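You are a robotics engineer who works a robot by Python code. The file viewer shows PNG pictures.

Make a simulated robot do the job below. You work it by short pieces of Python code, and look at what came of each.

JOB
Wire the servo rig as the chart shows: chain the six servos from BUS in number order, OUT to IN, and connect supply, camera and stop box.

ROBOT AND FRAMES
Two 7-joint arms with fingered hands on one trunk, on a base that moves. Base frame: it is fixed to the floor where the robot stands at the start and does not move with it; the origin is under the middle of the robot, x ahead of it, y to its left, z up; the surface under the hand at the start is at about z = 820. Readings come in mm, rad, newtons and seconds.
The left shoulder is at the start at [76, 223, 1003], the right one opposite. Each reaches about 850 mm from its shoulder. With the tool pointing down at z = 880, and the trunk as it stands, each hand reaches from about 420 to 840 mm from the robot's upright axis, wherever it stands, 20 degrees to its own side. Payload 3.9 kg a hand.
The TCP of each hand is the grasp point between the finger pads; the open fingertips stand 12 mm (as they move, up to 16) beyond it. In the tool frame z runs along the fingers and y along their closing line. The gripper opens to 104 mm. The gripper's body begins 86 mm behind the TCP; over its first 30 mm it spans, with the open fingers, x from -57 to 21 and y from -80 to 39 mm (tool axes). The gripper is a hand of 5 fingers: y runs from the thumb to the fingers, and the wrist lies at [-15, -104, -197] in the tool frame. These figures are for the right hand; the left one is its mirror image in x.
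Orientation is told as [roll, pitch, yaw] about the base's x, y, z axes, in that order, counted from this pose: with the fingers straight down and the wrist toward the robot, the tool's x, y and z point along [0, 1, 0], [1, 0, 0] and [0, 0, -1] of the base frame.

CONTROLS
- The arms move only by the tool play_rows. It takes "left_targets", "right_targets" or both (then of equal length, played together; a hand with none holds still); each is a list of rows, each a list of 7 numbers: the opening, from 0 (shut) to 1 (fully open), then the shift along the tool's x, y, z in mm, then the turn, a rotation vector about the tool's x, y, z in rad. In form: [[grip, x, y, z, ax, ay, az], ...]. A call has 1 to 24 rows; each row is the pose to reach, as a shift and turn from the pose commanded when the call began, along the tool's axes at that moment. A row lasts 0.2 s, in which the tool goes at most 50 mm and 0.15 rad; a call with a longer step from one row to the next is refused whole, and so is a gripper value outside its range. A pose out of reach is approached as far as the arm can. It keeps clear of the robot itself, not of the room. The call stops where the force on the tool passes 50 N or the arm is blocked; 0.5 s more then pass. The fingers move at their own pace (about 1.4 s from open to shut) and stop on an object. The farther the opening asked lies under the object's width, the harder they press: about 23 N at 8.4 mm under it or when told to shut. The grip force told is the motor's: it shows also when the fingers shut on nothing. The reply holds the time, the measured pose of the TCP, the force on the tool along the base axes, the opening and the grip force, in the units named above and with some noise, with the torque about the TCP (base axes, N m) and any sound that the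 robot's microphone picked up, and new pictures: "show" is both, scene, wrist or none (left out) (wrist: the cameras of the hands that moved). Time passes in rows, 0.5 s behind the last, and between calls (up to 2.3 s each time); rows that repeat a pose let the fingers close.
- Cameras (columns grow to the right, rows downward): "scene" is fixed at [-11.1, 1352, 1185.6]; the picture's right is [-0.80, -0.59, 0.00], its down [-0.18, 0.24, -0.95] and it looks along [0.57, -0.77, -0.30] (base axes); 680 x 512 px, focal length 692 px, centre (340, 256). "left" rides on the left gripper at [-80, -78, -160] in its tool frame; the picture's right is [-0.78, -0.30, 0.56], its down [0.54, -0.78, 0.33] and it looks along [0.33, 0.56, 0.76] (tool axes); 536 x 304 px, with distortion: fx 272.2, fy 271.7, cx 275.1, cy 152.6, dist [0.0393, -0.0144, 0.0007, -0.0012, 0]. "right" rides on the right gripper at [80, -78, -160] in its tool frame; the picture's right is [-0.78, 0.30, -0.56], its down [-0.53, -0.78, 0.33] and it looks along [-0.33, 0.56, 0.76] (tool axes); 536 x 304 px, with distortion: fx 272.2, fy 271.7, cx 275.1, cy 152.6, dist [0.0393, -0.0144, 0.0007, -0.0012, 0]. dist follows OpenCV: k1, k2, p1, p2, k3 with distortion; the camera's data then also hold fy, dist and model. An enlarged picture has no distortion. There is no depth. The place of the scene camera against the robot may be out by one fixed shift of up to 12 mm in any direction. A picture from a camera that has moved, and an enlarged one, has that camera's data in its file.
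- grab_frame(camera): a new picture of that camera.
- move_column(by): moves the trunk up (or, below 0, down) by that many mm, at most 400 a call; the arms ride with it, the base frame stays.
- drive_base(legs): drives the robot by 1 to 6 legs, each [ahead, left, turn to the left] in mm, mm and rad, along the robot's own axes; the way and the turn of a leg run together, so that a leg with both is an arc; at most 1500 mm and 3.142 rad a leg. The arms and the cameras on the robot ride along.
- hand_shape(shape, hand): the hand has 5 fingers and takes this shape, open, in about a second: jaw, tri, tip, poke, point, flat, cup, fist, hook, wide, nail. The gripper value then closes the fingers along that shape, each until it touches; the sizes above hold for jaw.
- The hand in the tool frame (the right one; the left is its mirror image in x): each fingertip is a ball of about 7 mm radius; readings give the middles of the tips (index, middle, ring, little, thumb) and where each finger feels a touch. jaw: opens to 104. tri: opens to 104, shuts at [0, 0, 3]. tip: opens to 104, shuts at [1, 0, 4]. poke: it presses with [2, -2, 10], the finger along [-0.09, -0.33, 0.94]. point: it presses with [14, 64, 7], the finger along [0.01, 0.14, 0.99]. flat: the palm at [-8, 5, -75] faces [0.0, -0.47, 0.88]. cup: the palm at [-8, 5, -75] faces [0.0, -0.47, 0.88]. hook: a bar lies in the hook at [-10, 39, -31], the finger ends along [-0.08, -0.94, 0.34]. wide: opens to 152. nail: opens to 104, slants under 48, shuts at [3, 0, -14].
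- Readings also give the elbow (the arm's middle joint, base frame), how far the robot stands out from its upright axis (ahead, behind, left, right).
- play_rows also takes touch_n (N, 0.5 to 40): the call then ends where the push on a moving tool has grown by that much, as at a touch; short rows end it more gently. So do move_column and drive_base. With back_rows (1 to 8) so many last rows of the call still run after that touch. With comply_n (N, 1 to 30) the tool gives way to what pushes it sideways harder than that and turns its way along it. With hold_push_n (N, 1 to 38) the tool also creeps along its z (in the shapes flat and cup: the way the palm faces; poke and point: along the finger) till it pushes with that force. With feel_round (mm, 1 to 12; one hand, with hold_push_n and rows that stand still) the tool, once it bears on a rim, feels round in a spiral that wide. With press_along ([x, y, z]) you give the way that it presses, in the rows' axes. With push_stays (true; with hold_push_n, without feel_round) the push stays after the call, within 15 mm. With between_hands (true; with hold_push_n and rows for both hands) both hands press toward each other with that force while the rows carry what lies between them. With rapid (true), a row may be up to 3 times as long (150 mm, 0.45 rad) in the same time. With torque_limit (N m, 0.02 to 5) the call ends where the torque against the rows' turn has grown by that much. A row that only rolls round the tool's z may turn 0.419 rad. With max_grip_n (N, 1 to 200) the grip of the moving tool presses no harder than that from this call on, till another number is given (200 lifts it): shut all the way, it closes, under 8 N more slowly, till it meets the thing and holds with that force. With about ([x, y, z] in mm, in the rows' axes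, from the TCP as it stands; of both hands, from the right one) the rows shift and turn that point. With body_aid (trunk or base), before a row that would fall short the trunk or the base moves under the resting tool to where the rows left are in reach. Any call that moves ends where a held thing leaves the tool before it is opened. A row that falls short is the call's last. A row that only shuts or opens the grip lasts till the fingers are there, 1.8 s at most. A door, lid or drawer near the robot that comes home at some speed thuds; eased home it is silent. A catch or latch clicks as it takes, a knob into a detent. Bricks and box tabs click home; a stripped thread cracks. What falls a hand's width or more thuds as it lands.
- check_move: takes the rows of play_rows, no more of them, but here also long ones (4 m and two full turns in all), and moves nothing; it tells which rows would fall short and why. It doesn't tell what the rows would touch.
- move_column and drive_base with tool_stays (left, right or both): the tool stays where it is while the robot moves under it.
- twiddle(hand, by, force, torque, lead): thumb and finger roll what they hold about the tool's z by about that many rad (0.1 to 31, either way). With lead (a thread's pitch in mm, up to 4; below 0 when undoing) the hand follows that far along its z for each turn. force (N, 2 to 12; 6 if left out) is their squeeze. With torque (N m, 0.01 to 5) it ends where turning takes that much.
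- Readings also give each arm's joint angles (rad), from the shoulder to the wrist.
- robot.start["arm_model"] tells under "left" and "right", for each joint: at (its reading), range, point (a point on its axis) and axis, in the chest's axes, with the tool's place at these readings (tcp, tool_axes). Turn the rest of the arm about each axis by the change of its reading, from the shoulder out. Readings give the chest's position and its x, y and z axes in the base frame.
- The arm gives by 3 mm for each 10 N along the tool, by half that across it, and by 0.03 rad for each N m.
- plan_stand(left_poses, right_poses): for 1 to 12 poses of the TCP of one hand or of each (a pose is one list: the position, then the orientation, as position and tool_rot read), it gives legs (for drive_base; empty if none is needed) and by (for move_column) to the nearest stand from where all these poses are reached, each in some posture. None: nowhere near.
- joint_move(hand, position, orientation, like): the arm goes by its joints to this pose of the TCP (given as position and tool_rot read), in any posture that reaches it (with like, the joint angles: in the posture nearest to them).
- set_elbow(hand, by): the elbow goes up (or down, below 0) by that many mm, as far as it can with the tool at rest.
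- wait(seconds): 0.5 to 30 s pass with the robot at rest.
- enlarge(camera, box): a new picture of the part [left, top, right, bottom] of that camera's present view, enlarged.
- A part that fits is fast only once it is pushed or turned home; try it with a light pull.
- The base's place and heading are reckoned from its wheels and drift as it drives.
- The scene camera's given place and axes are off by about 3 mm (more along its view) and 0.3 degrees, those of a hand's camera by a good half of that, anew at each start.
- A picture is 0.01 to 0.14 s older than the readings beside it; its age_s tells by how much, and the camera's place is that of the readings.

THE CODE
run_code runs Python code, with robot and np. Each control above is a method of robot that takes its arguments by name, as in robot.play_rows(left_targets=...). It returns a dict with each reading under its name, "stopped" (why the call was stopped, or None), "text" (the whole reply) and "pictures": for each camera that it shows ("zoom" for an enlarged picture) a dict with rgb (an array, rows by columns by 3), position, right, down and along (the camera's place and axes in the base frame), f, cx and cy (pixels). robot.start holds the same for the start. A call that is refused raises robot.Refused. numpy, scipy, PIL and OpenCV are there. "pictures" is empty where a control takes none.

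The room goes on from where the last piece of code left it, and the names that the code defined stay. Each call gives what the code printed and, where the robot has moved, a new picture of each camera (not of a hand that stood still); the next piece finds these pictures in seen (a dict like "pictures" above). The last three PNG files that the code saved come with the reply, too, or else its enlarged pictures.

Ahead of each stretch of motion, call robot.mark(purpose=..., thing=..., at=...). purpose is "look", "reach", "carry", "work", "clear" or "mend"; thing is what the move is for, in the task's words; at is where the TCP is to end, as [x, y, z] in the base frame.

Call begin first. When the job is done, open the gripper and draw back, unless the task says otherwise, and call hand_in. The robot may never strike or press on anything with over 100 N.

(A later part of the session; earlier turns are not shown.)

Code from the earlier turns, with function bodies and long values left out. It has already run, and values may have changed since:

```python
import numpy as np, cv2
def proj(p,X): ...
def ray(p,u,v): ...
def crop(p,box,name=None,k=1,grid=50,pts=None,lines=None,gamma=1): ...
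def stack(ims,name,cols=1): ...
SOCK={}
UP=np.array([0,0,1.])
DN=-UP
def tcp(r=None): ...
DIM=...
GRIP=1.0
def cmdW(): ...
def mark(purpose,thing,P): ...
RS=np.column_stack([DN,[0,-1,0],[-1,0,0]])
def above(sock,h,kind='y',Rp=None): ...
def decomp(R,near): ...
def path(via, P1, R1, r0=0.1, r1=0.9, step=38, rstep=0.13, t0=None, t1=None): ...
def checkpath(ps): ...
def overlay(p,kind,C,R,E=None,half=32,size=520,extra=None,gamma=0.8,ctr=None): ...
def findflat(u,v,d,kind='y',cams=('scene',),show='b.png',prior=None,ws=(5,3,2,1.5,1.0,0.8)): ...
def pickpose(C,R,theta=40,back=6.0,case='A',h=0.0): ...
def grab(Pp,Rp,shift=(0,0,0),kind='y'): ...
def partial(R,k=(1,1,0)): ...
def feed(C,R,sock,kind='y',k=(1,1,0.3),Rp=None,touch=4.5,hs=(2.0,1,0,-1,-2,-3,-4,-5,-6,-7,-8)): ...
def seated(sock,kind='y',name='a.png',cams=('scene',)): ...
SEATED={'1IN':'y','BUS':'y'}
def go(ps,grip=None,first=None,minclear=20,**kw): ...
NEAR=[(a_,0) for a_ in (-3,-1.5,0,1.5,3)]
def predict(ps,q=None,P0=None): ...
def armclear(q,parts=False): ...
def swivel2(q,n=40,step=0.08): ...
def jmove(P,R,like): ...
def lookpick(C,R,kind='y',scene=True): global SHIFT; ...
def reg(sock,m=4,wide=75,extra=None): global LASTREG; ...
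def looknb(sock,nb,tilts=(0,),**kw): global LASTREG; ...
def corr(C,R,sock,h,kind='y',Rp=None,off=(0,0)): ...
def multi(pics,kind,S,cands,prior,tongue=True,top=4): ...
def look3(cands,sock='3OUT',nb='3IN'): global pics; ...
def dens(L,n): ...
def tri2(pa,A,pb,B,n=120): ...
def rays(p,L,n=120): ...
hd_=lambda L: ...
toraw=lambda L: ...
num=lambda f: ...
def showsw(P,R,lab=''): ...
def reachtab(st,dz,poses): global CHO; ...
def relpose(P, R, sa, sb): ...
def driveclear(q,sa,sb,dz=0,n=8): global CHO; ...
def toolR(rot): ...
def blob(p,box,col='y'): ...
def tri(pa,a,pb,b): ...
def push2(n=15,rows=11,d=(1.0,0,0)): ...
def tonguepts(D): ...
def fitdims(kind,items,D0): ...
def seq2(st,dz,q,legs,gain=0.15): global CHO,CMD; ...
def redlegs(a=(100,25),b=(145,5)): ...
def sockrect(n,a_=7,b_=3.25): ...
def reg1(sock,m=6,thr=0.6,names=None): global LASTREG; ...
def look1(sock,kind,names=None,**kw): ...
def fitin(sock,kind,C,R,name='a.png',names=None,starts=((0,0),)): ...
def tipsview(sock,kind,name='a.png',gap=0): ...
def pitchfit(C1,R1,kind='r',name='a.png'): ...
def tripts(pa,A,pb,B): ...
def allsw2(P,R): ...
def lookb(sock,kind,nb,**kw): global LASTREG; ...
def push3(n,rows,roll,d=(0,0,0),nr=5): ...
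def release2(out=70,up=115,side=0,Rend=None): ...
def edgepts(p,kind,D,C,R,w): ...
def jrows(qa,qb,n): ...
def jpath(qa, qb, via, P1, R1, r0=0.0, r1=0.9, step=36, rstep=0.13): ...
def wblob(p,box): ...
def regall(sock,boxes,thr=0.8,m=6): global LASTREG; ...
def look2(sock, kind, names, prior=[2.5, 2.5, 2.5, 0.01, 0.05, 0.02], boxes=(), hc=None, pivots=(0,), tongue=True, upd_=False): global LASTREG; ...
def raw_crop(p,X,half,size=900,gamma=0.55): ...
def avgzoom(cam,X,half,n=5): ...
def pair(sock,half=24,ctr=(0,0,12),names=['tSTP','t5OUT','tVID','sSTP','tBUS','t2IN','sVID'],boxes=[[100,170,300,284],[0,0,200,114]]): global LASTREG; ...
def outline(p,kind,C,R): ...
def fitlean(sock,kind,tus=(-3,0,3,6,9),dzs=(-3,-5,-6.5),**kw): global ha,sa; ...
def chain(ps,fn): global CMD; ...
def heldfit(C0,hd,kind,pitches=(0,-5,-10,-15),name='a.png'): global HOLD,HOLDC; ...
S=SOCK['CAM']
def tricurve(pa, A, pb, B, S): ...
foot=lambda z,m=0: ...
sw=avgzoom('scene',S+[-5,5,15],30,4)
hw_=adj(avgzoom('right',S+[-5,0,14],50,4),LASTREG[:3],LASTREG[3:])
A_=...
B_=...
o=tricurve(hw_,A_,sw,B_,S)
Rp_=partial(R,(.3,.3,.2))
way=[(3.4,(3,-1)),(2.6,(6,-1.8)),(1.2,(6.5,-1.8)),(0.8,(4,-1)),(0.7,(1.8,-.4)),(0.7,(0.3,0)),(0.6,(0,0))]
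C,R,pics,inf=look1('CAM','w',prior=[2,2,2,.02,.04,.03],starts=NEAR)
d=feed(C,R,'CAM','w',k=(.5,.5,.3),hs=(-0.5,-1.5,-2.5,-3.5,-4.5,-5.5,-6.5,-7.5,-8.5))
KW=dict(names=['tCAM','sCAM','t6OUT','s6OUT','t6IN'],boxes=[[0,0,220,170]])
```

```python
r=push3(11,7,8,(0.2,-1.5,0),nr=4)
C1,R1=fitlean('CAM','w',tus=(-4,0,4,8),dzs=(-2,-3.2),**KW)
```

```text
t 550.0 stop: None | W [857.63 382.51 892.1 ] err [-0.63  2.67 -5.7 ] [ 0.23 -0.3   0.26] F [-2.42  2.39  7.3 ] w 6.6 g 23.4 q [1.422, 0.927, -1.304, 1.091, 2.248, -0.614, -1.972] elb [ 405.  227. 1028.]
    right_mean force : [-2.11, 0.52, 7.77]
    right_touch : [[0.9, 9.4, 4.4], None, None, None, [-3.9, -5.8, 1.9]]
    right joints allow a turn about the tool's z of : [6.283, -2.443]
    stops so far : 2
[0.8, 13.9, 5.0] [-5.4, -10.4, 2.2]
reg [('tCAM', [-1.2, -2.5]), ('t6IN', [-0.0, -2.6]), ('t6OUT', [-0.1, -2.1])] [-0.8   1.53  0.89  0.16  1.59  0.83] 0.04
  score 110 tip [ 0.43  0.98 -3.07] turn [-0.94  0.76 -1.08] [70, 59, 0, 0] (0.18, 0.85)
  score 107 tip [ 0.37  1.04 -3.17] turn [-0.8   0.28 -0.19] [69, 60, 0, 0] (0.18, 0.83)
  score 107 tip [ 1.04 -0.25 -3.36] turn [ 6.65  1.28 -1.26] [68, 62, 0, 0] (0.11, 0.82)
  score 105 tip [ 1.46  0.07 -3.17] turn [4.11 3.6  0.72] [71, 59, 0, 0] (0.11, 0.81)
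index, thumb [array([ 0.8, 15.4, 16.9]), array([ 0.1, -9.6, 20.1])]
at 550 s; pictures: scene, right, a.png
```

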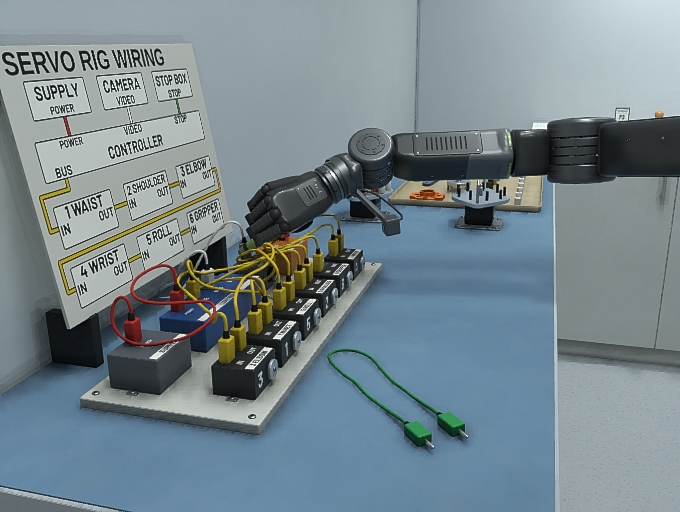

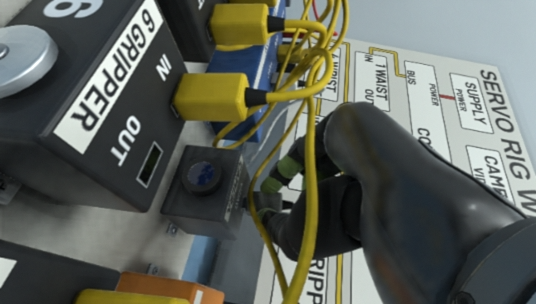

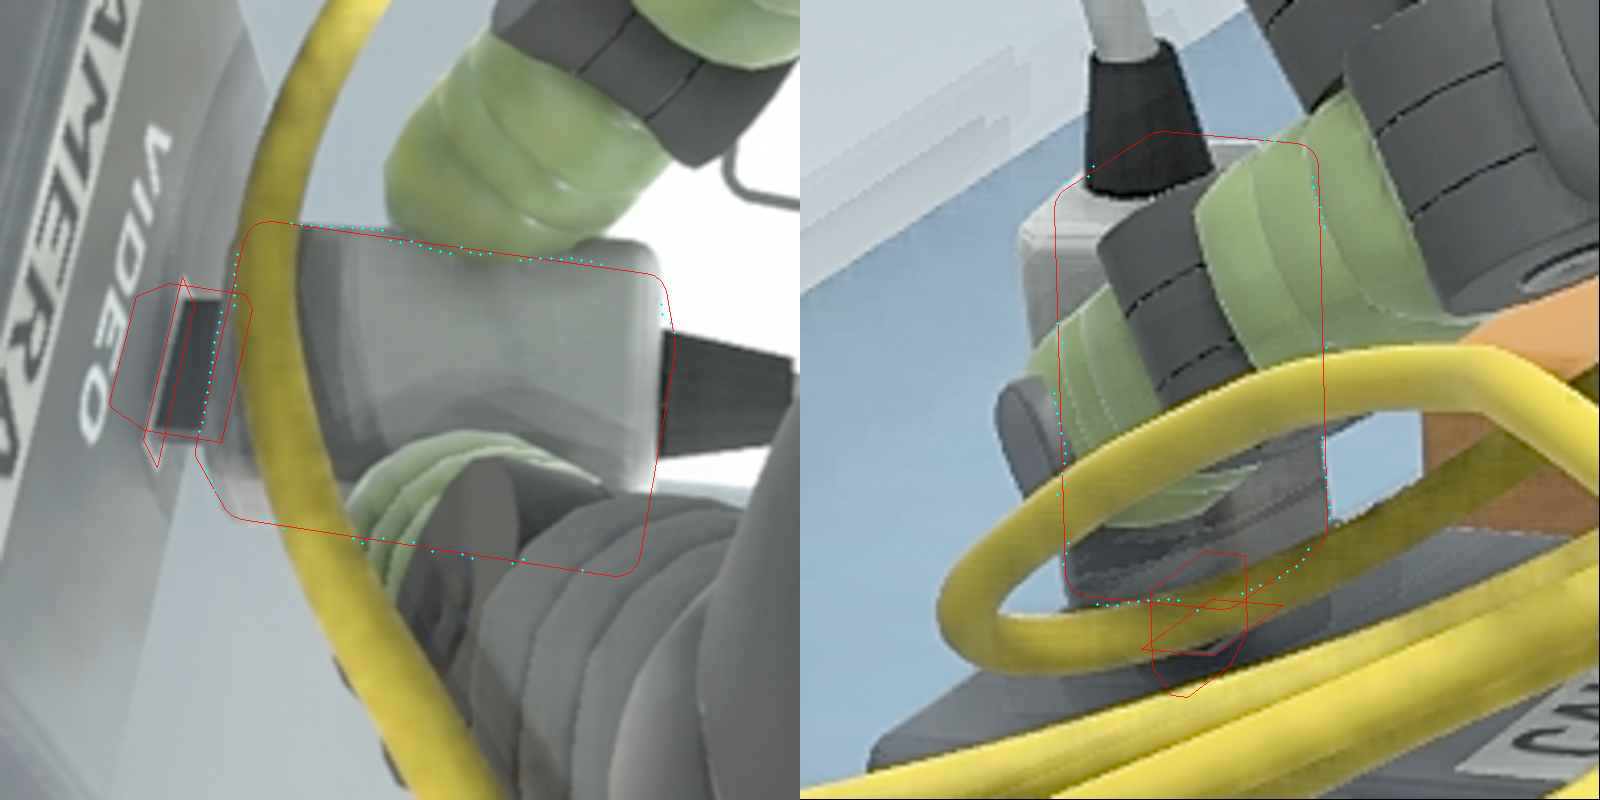

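```python
r=push3(9,5,5,(-0.5,-2.6,0),nr=4)
C1,R1=fitlean('CAM','w',tus=(-4,0,4),dzs=(-3.3,),**KW)
```

```text
t 551.4 stop: None | W [856.62 379.47 889.4 ] err [-0.56 -0.38 -2.76] [ 0.25 -0.01  0.06] F [-1.79  3.54  8.2 ] w 6.6 g 22.9 q [1.382, 0.942, -1.272, 1.115, 2.283, -0.559, -1.944] elb [ 398.  222. 1020.]
    right_touch : [[-0.2, 11.1, 4.3], None, None, None, [-4.0, -5.0, 2.1]]
    right joints allow a turn about the tool's z of : [6.283, -2.443]
    stops so far : 2
[0.8, 13.9, 5.0] [-5.4, -10.4, 2.2]
reg [('tCAM', [-1.8, -1.4]), ('t6IN', [-0.7, -1.3])] [0.23 0.81 0.38 0.12 0.02 0.27] 0.0
  score 106 tip [ 0.27 -1.25 -3.77] turn [4.43 0.38 0.55] [62, 67, 0, 0] (0.11, 0.82)
  score 94 tip [ 1.44 -0.33 -4.37] turn [ 0.73  2.74 -0.31] [71, 54, 0, 0] (0.11, 0.75)
  score 93 tip [ 1.39  0.05 -3.78] turn [-3.64  3.95  0.97] [72, 51, 0, 0] (0.2, 0.76)
index, thumb [array([ 0.5, 12.2, 15.2]), array([ -1.5, -12.9,  16.6])]
at 551 s; pictures: scene, right, a.png
```

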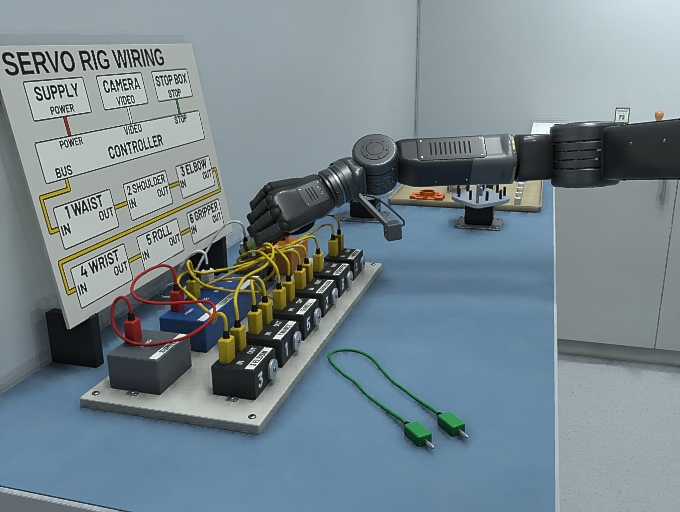

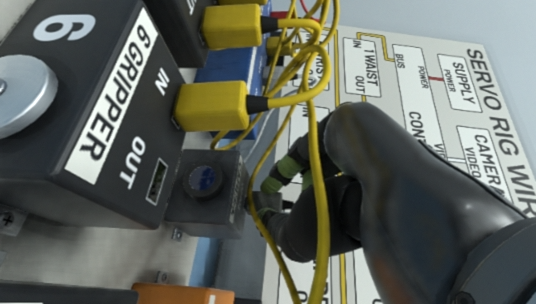

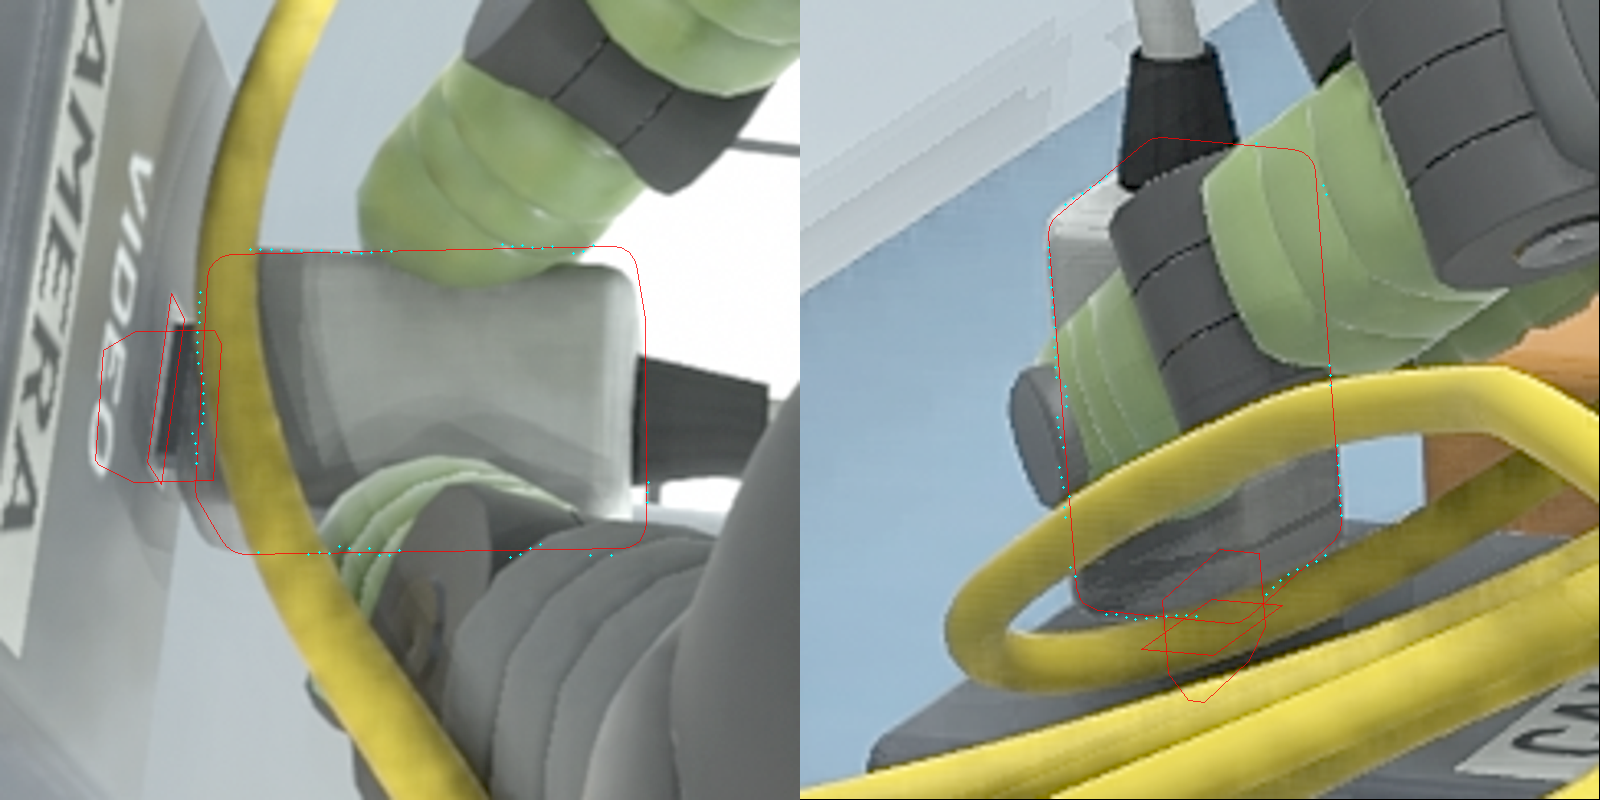

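```python
r=push3(18,8,2,(0,-1.0,0),nr=3)
ha,sa=pair('CAM',**KW); Cs=S+UP*DIM['w'][0]/2
stack([overlay(q,'w',Cs,RS,half=24,size=800,gamma=.6,extra=[sockrect('CAM')],ctr=S+[0,0,12]) for q in (ha,sa)],'a.png',cols=2)
```

```text
t 553.2 stop: None | W [856.22 379.83 883.8 ] err [-0.42  1.39 -5.62] [ 0.21 -0.49  0.11] F [-3.33  3.68 15.6 ] w 6.5 g 22.6 q [1.34, 0.941, -1.239, 1.117, 2.307, -0.529, -1.962] elb [ 397.  218. 1012.]
    right_mean force : [-4.48, 2.06, 14.79]
    right_touch : [[-1.6, 10.3, 4.6], None, None, None, [-6.0, -4.2, 1.2]]
    right joints allow a turn about the tool's z of : [6.283, -3.142]
    heard : snap
    stops so far : 2
[0.6, 15.2, 5.0] [-8.0, -7.7, 1.0]
reg [('t6IN', [-1.7, -1.9])] [ 0.07  0.49  0.91  0.15 -0.13  0.06] 0.0
at 553 s; pictures: scene, right, a.png
```

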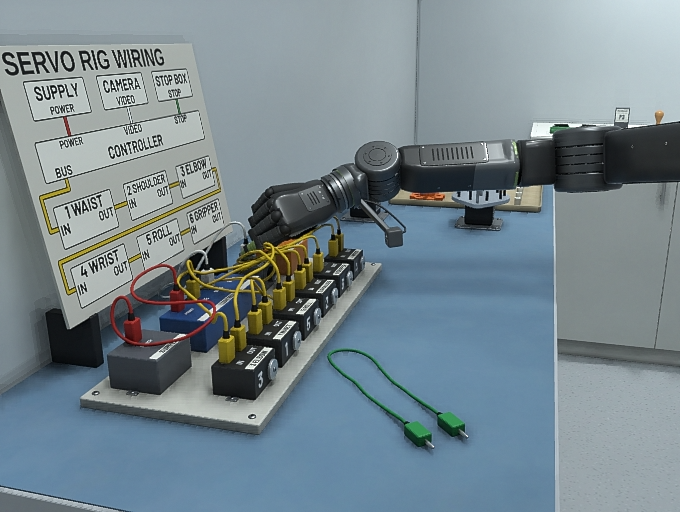

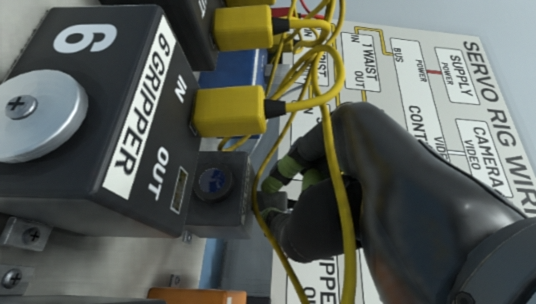

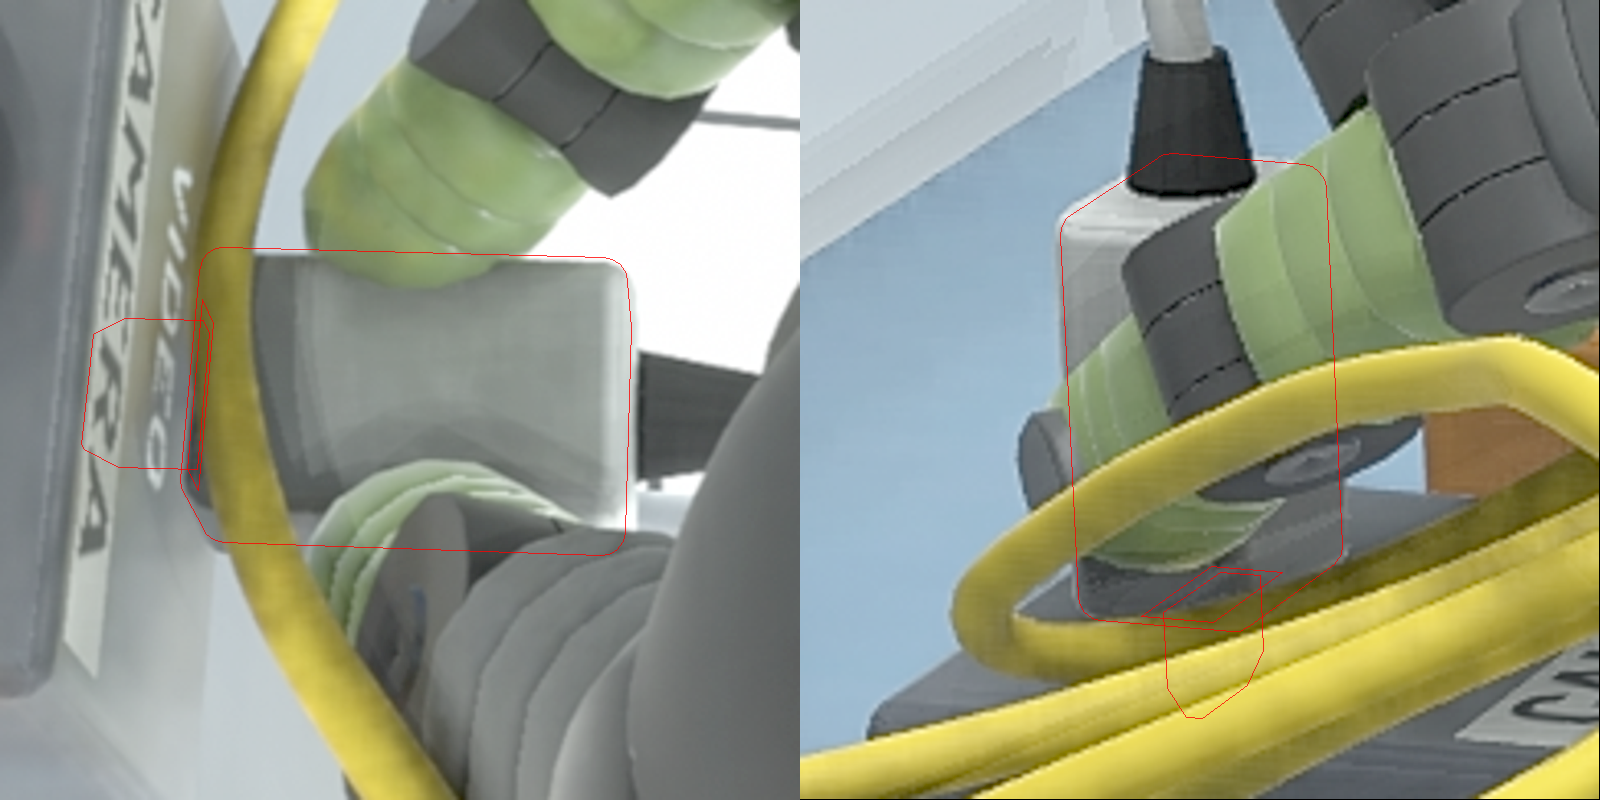

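```python
SEATED['CAM']='w'; print(DIM['g'])
Ga=findflat(549.8,701.4,133,'g',show='a.png'); Gb=findflat(522.1,675.6,133,'g',show='b.png')
rl=release2(80,125,0)
for nm,(c_,r_) in (('a',Ga),('b',Gb)):
    Pp,Rp=pickpose(c_,r_,44,6.5,'A')
    p2=chain(rl,lambda:path([[660,500,1020],Pp+[15,-20,85]],Pp+UP*17,Rp,0.0,0.85)); 
    o,cl,mg=predict(rl+p2); print(nm,Pp,len(p2),checkpath(rl+p2)[:200],'clear',[round(armclear(q)) for q,e in o],round(mg,2),o[-1])
```

```text
[25.2, 15.3, 11.3, 1.4, 14, 3.5, 3.5]
plug [549.76 701.47 827.75] 132.6 [84, 10] (0.03, 0.96)
plug [522.07 675.69 827.74] 132.9 [81, 11] (0.05, 0.95)
a [556.43 693.47 833.62] 17 every row is in reach clear [25, 32, 45, 70, 106, 147, 190, 197, 208, 218, 225, 230, 232, 231, 226, 217, 203, 187, 168, 146, 122, 105, 89, 71] 0.57 (array([ 1.58,  0.8 , -1.73,  1.82,  2.06, -0.52,  0.23]), array([ 432.23,  254.81, 1049.02]))
b [528.78 667.73 833.62] 17 every row is in reach clear [25, 32, 45, 70, 106, 147, 190, 196, 207, 217, 224, 229, 231, 232, 227, 219, 207, 193, 176, 158, 141, 120, 89, 71] 0.57 (array([ 1.59,  0.91, -1.75,  1.94,  2.04, -0.5 ,  0.23]), array([ 409.46,  228.02, 1053.09]))
at 553 s; pictures: scene, a.png, b.png
```

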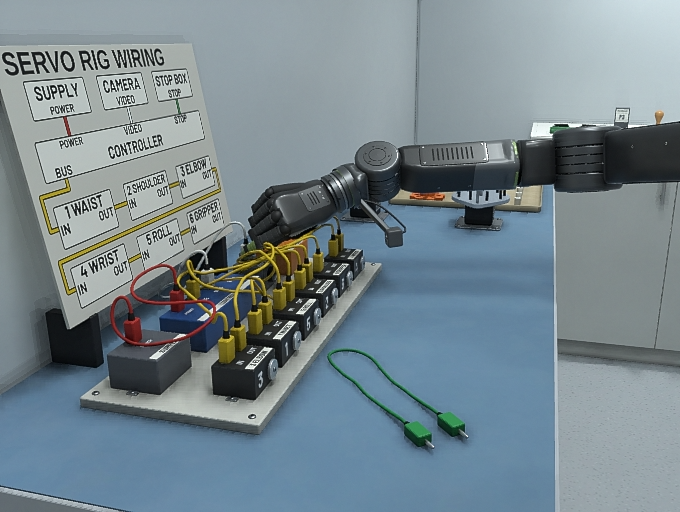

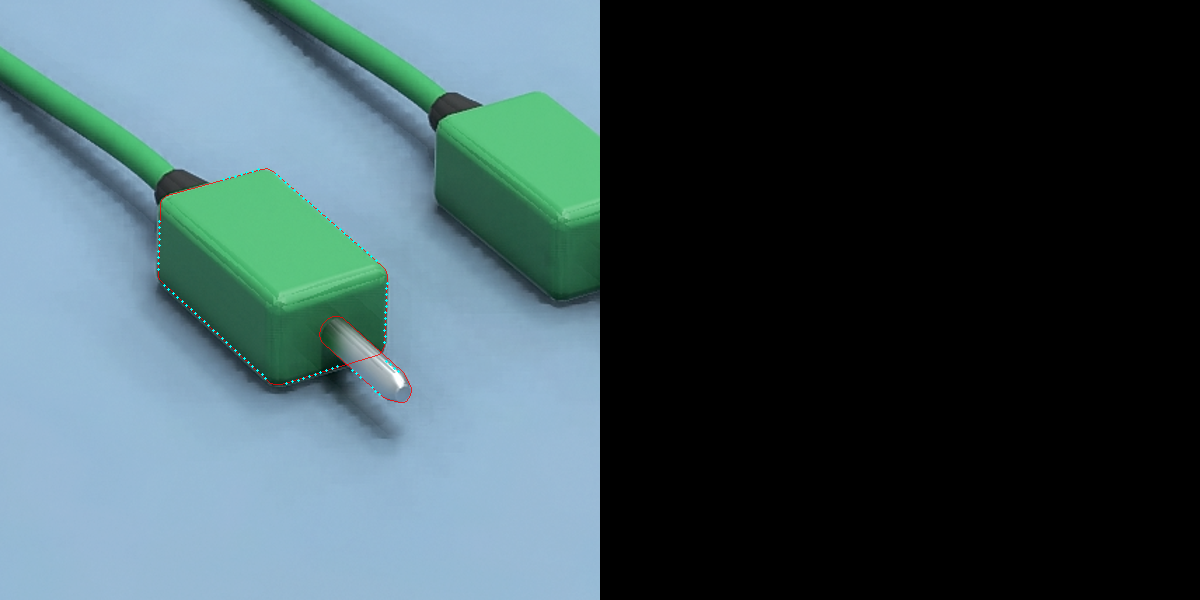

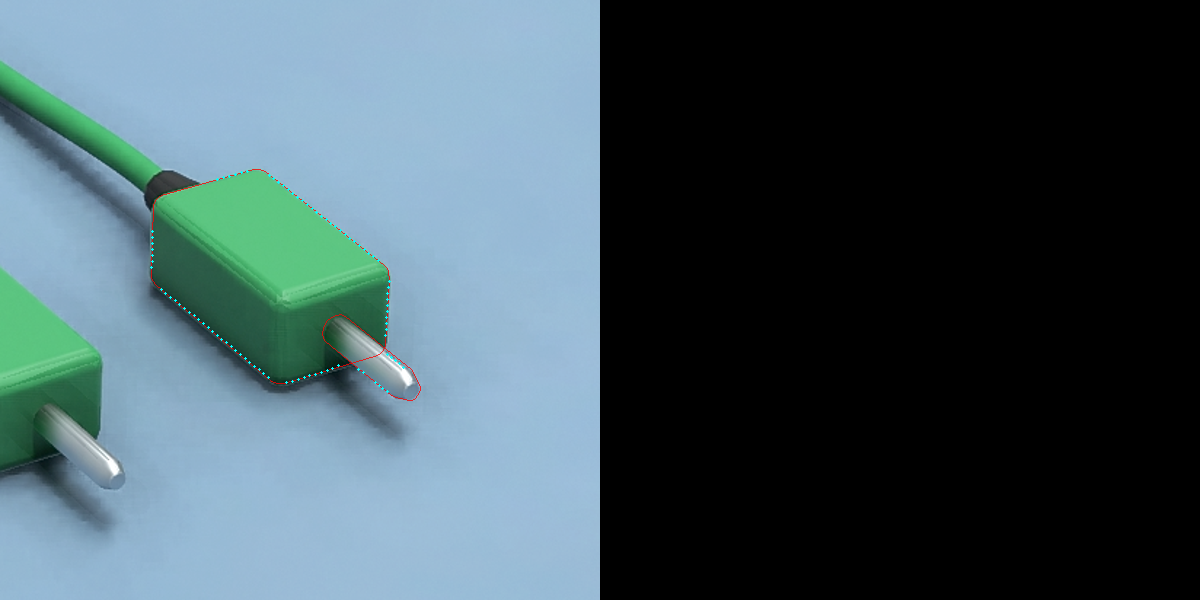

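```python
Cy,Ry=Ga; Pp,Rp=pickpose(Cy,Ry,44,6.5,'A'); Pp=Pp+[0.5,3.5,0]
rl=release2(80,125,10)
mark('clear','white camera cable plug in CAMERA VIDEO',rl[-1][0])
r=go(rl,grip=[0.17,0.18,0.19,0.2,0.21,0.21,0.21],minclear=5)
if r is not None and not r['stopped']:
    mark('reach','first plug of the green stop cable',Pp)
    r=go(path([[665,510,1015],Pp+[15,-20,85]],Pp+UP*17,Rp,0.0,0.85),grip=0.21)
    if r is not None:
        g,_=seated('CAM','w',name='b.png')
        Cy,Ry=lookpick(Cy,Ry,'g')
```

```text
rows 7 arm clearance 25 joint margin 0.57 lowest elbow 1017 end q [ 1.81  1.07 -1.43  1.36  2.02 -0.98 -1.53] [ 371.  194. 1102.]
t 555.8 stop: None | W [ 778.5  389.3 1004.7] err [  4.62  -0.54 -13.46] [-0.4   0.69 -0.29] F [-0.28  0.1   0.7 ] w 22.9 g 0.1 q [1.787, 1.063, -1.422, 1.354, 2.011, -0.977, -1.532] elb [ 379.  196. 1098.]
    right joints allow a turn about the tool's z of : [0.698, -2.094]
    stops so far : 2
rows 17 arm clearance 72 joint margin 0.68 lowest elbow 1048 end q [ 1.59  0.8  -1.72  1.83  2.03 -0.52  0.27] [ 438.  254. 1048.]
t 560.3 stop: None | W [557.56 695.19 852.5 ] err [ 0.63 -1.78  1.88] [-0.32 -0.07  0.38] F [0.26 0.12 0.2 ] w 22.9 g 0.0 q [1.597, 0.798, -1.735, 1.827, 2.054, -0.517, 0.246] elb [ 439.  257. 1052.]
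    right joints allow a turn about the tool's z of : [3.316, -2.793]
    stops so far : 2
CAM gap 0.47 [94, 0] (0.19, 0.7)
scene sees plug at [549.75 701.43 827.75] 132.6 [84, 0] (0.03, 1.0)
hand camera sees plug at [548.02 705.3  827.75] 130.3 [70, 0] (0.09, 0.91)
pinch point in plug axes by hand camera [-12.07   2.87  22.47] heading error 2.7
at 560 s; pictures: scene, right, b.png, a.png
```

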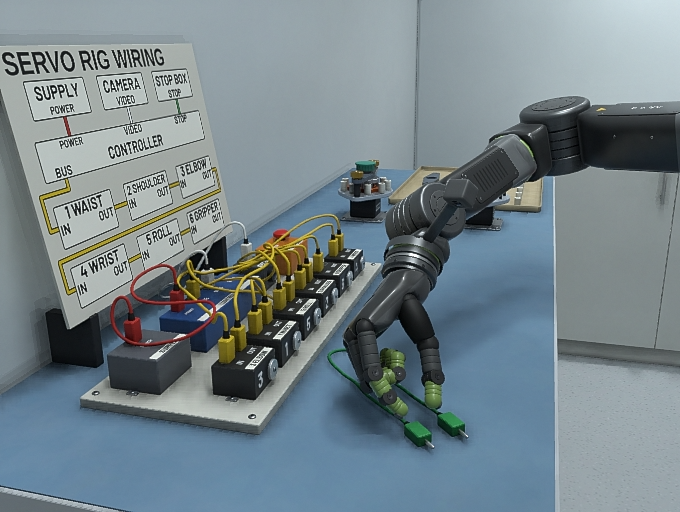

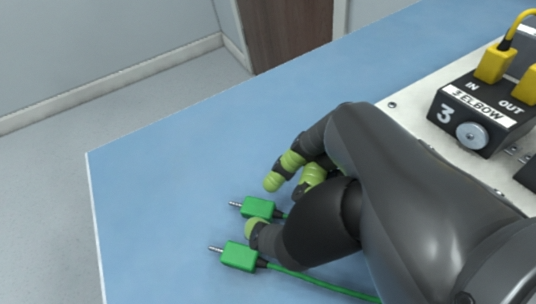

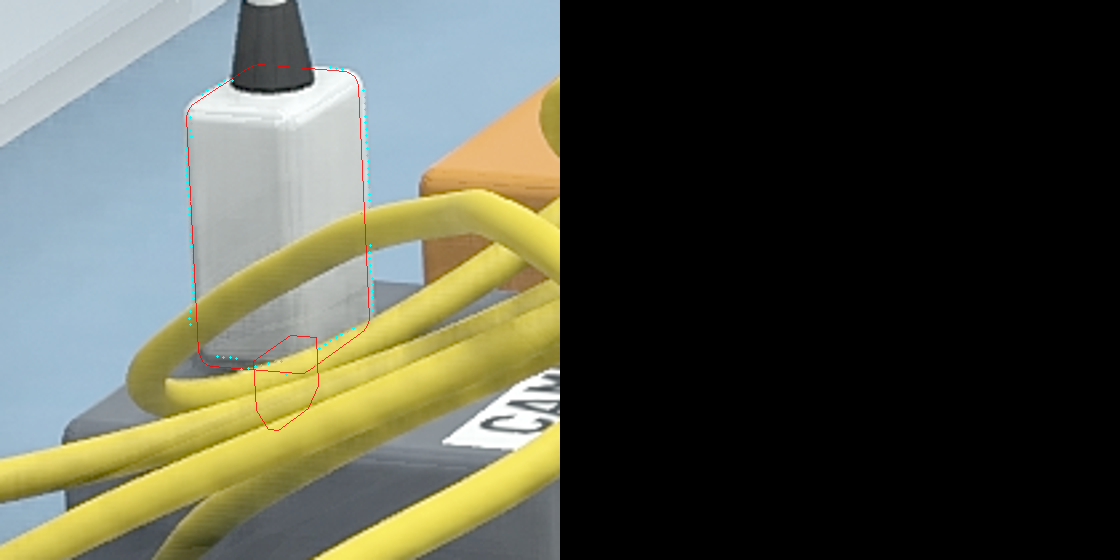

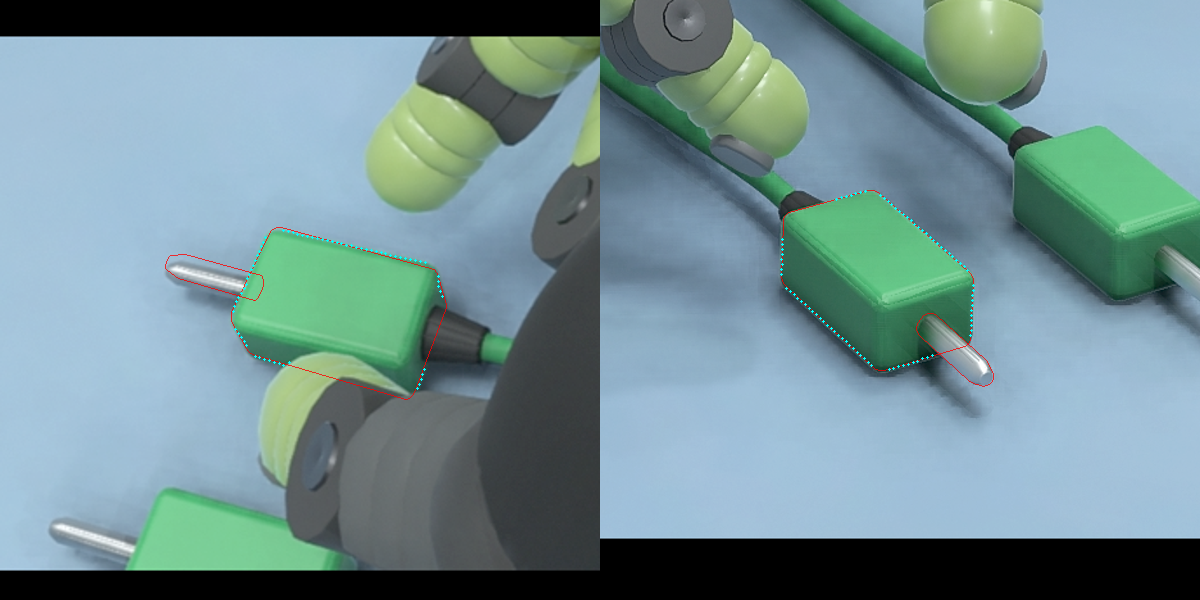

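```python
Pc,Rc=cmdW(); r=grab(np.array([Pc[0],Pc[1],Pp[2]]),Rp,Ry[:,0]*4.8+Ry[:,1]*-3.3)
if GRIP==0: C2,R2=heldfit(np.array([549.8,701.4,828.]),132.6,'g')
```

```text
t 563.0 stop: stopped in row 11 (right hand): the force on the tool changed by as much as was asked; the commanded pose now lies on the row's line, as far along as the tool got | W [556.9  700.34 832.6 ] err [-0.07 -0.65  2.98] [ 0.09  0.08 -0.02] F [ 0.22  0.02 -0.5 ] w 23.1 g 0.0 q [1.548, 0.78, -1.738, 1.808, 2.033, -0.482, 0.234] elb [ 440.  259. 1039.]
    right_touch : [None, None, None, None, [-5.3, -21.2, 12.2]]
    right joints allow a turn about the tool's z of : [3.316, -2.793]
    stops so far : 2
    stopped in row 11 (right hand) : the force on the tool changed by as much as was asked; the commanded pose now lies on the row's line, as far along as the tool got
touch height error -1.0
t 564.8 stop: None | W [555.61 700.6  832.5 ] err [-1.29  0.26 -0.1 ] [ 0.12 -0.05 -0.11] F [-0.26  0.74  0.  ] w 12.2 g 10.6 q [1.548, 0.778, -1.738, 1.81, 2.03, -0.478, 0.236] elb [ 438.  262. 1038.]
    right_mean force : [-0.07, 0.04, 0.68]
    right_touch : [[1.8, 8.2, 3.7], None, None, None, [1.6, -7.3, 3.7]]
    right joints allow a turn about the tool's z of : [3.316, -2.793]
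    stops so far : 2
[1.1, 12.2, 4.0] [0.8, -13.6, 1.4]
scene [548.92 699.33 828.  ] 132.3 nose up 0.5 [66, 11] (0.07, 0.88)
hand [548.5  705.49 827.46] 133.6 nose up 1.1 [64, 27] (0.14, 0.76)
held [ 3.44 -0.37  9.95] [-179.08  -43.07   -1.62]
at 565 s; pictures: scene, right, a.png
```

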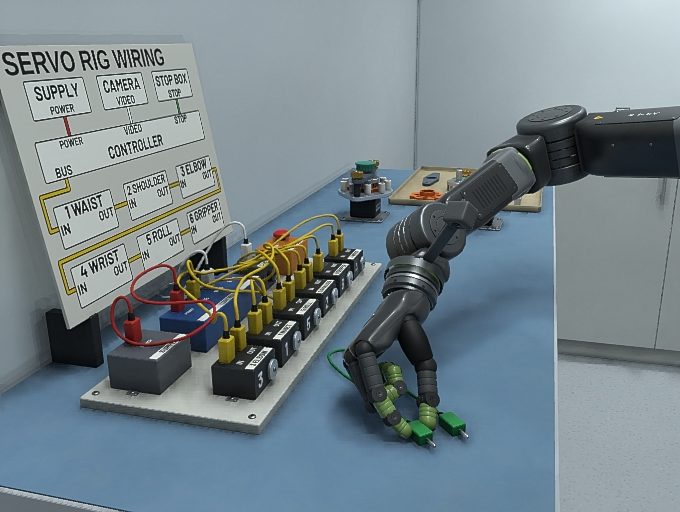

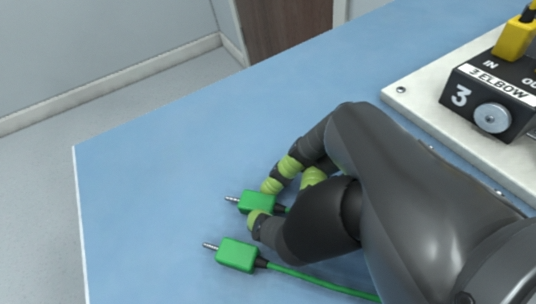

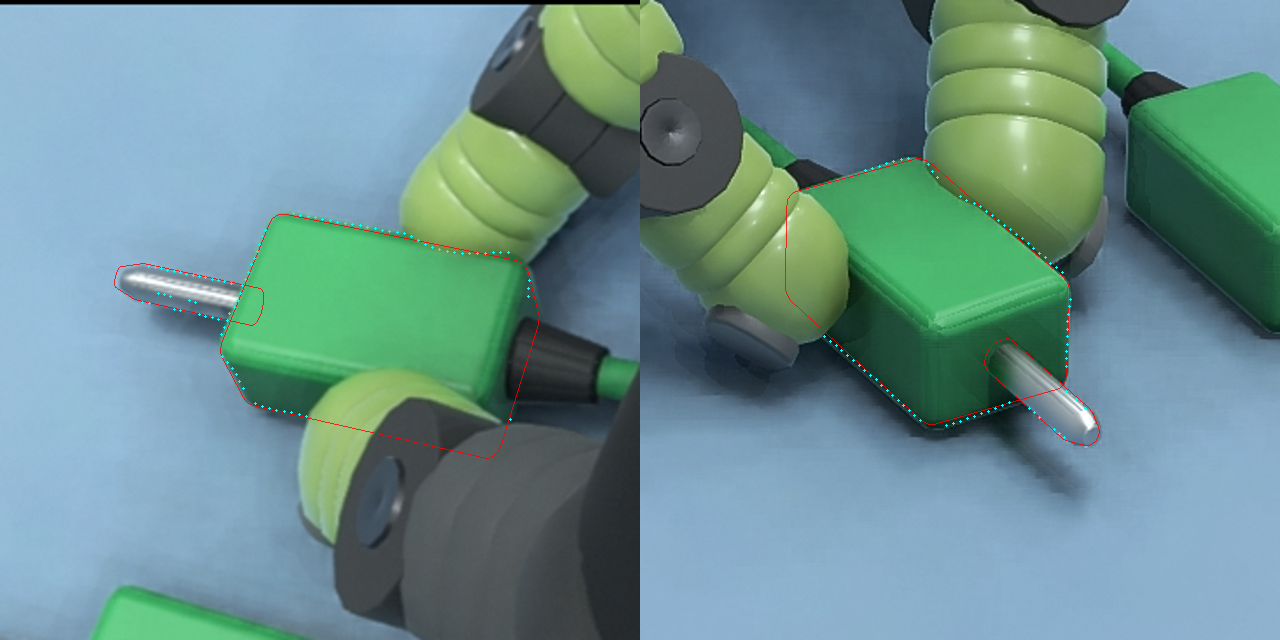

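```python
S=SOCK['STP']; sw=avgzoom('scene',S+[-20,0,20],60,3)
crop(sw,[0,0,680,512],k=2.2,grid=50,gamma=.7,lines=[proj(sw,sockrect('STP')),proj(sw,np.array([S,S+UP*45]))]).save('a.png')
P1,R1=above('STP',40,'g'); P1=P1+[2,2,-1]; print(P1,decomp(R1,80))
ps=path([[575,680,910],[680,600,1010],[810,500,1020]],P1,R1,0.1,0.85)
for P_,R_ in ps: print(P_.round(),np.round(decomp(R_,80)[:2]),'heel',(P_+R_@np.array([-58,-20,-129])).round(),'cam',(P_+R_@np.array([80,-78,-160])).round())
o,cl,mg=predict(ps); print([round(armclear(q)) for q,e in o],mg,checkpath(ps)[:100])
```

```text
[858.85 467.39 948.29] (np.float64(179.81271136912073), np.float64(-46.920570662242646), array([-0.01,  0.  ,  0.02]))
[558. 697. 853.] [132.  44.] heel [632. 586. 906.] cam [ 537.  604. 1024.]
[566. 688. 886.] [133.  44.] heel [640. 578. 939.] cam [ 545.  597. 1057.]
[578. 677. 917.] [136.  38.] heel [654. 575. 984.] cam [ 548.  597. 1093.]
[593. 665. 941.] [139.  31.] heel [ 667.  573. 1021.] cam [ 552.  596. 1119.]
[608. 653. 961.] [142.  25.] heel [ 680.  572. 1054.] cam [ 556.  594. 1140.]
[625. 641. 978.] [146.  18.] heel [ 692.  570. 1083.] cam [ 559.  590. 1155.]
[642. 629. 992.] [149.  12.] heel [ 702.  568. 1106.] cam [ 562.  585. 1165.]
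[ 658.  617. 1002.] [152.   5.] heel [ 710.  566. 1125.] cam [ 564.  577. 1169.]
[ 673.  605. 1009.] [156.  -1.] heel [ 715.  563. 1138.] cam [ 565.  567. 1167.]
[ 689.  593. 1011.] [159.  -8.] heel [ 719.  559. 1147.] cam [ 567.  555. 1159.]
[ 706.  580. 1014.] [162. -14.] heel [ 724.  551. 1152.] cam [ 571.  539. 1148.]
[ 725.  565. 1015.] [166. -20.] heel [ 728.  542. 1156.] cam [ 578.  520. 1137.]
[ 746.  549. 1017.] [169. -27.] heel [ 735.  528. 1158.] cam [ 589.  498. 1122.]
[ 767.  532. 1019.] [172. -33.] heel [ 742.  513. 1158.] cam [ 603.  474. 1107.]
[ 791.  514. 1020.] [176. -40.] heel [ 751.  494. 1156.] cam [ 622.  446. 1090.]
[ 816.  496. 1019.] [179. -46.] heel [ 763.  474. 1150.] cam [ 645.  419. 1071.]
[838. 480. 994.] [180. -47.] heel [ 784.  458. 1124.] cam [ 667.  402. 1043.]
[852. 472. 965.] [180. -47.] heel [ 797.  449. 1095.] cam [ 680.  393. 1014.]
[859. 467. 948.] [180. -47.] heel [ 804.  445. 1078.] cam [687. 389. 998.]
[74, 97, 118, 139, 160, 180, 196, 208, 215, 218, 217, 214, 209, 202, 193, 181, 154, 126, 109] 0.6907081406020004 every row is in reach
at 565 s; pictures: scene, a.png
```

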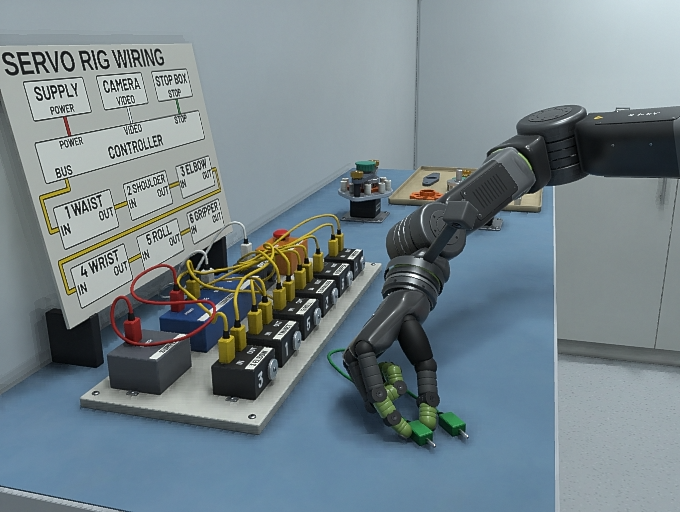

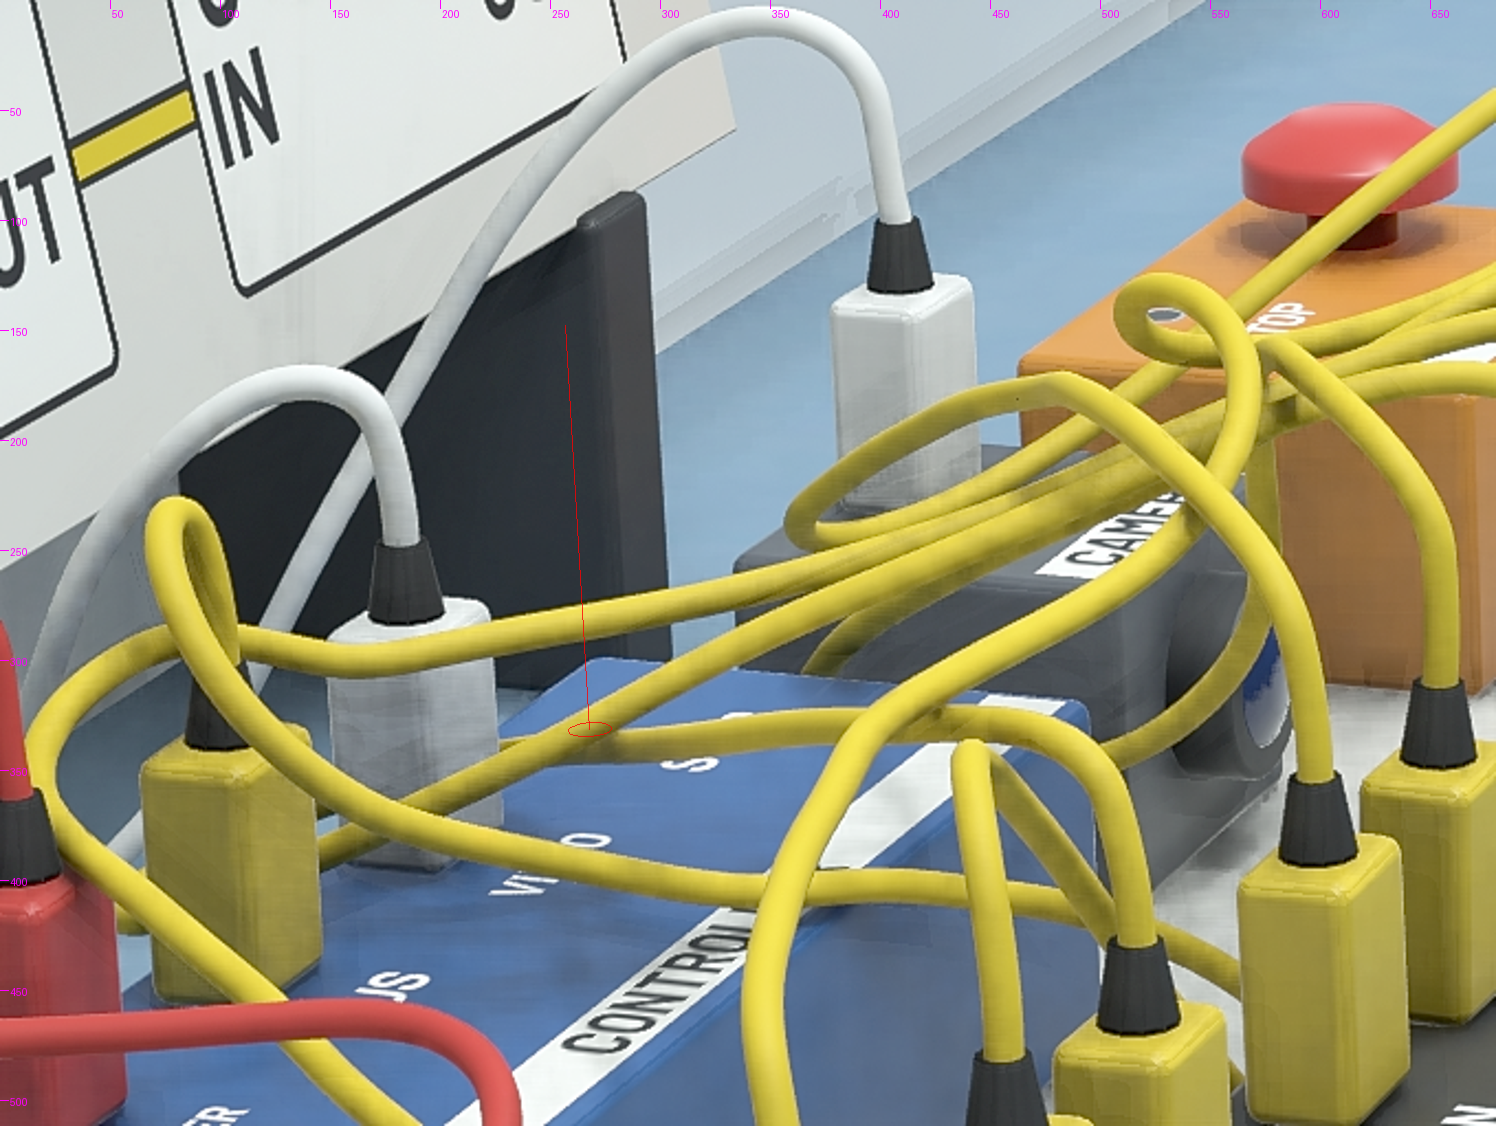

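```python
mark('carry','green stop cable plug to controller STOP',above('STP',0,'g')[0])
r=go(ps)
if r is not None:
    C,R,pics,inf=look1('STP','g',prior=[3,3,3,.02,.08,.05],starts=NEAR)
```

```text
rows 19 arm clearance 74 joint margin 0.69 lowest elbow 1050 end q [ 1.64  0.79 -1.42  1.12  1.98 -0.75 -1.64] [ 439.  258. 1069.]
t 569.3 stop: None | W [859.21 466.87 947.8 ] err [ 0.35 -0.52 -0.49] [ 0.36  0.04 -0.15] F [-0.6   0.11 -0.7 ] w 12.3 g 10.5 q [1.621, 0.792, -1.388, 1.122, 1.972, -0.752, -1.644] elb [ 439.  262. 1066.]
    right_touch : [[1.2, 8.3, 4.2], None, None, None, [1.4, -7.9, 2.6]]
    right joints allow a turn about the tool's z of : [0.524, -2.094]
    stops so far : 2
[('sSTP', array([0.69, 0.19]), 0.88)]
shifts [[-0.23, 0.02, -0.32]]
  score 119 tip [-0.07 -0.84 39.17] turn [ 0.66  0.05 -0.82] [48, 46, 26, 29] (0.13, 0.8)
  score 118 tip [-0.09 -0.86 39.15] turn [ 0.69 -0.16 -0.87] [48, 47, 26, 29] (0.13, 0.79)
  score 115 tip [-0.02 -0.81 39.17] turn [ 0.58  0.39 -1.02] [47, 45, 25, 29] (0.14, 0.79)
held [ 4.57 -2.42  7.68] [-179.1   -43.15   -3.02]
at 569 s; pictures: scene, right, a.png
```

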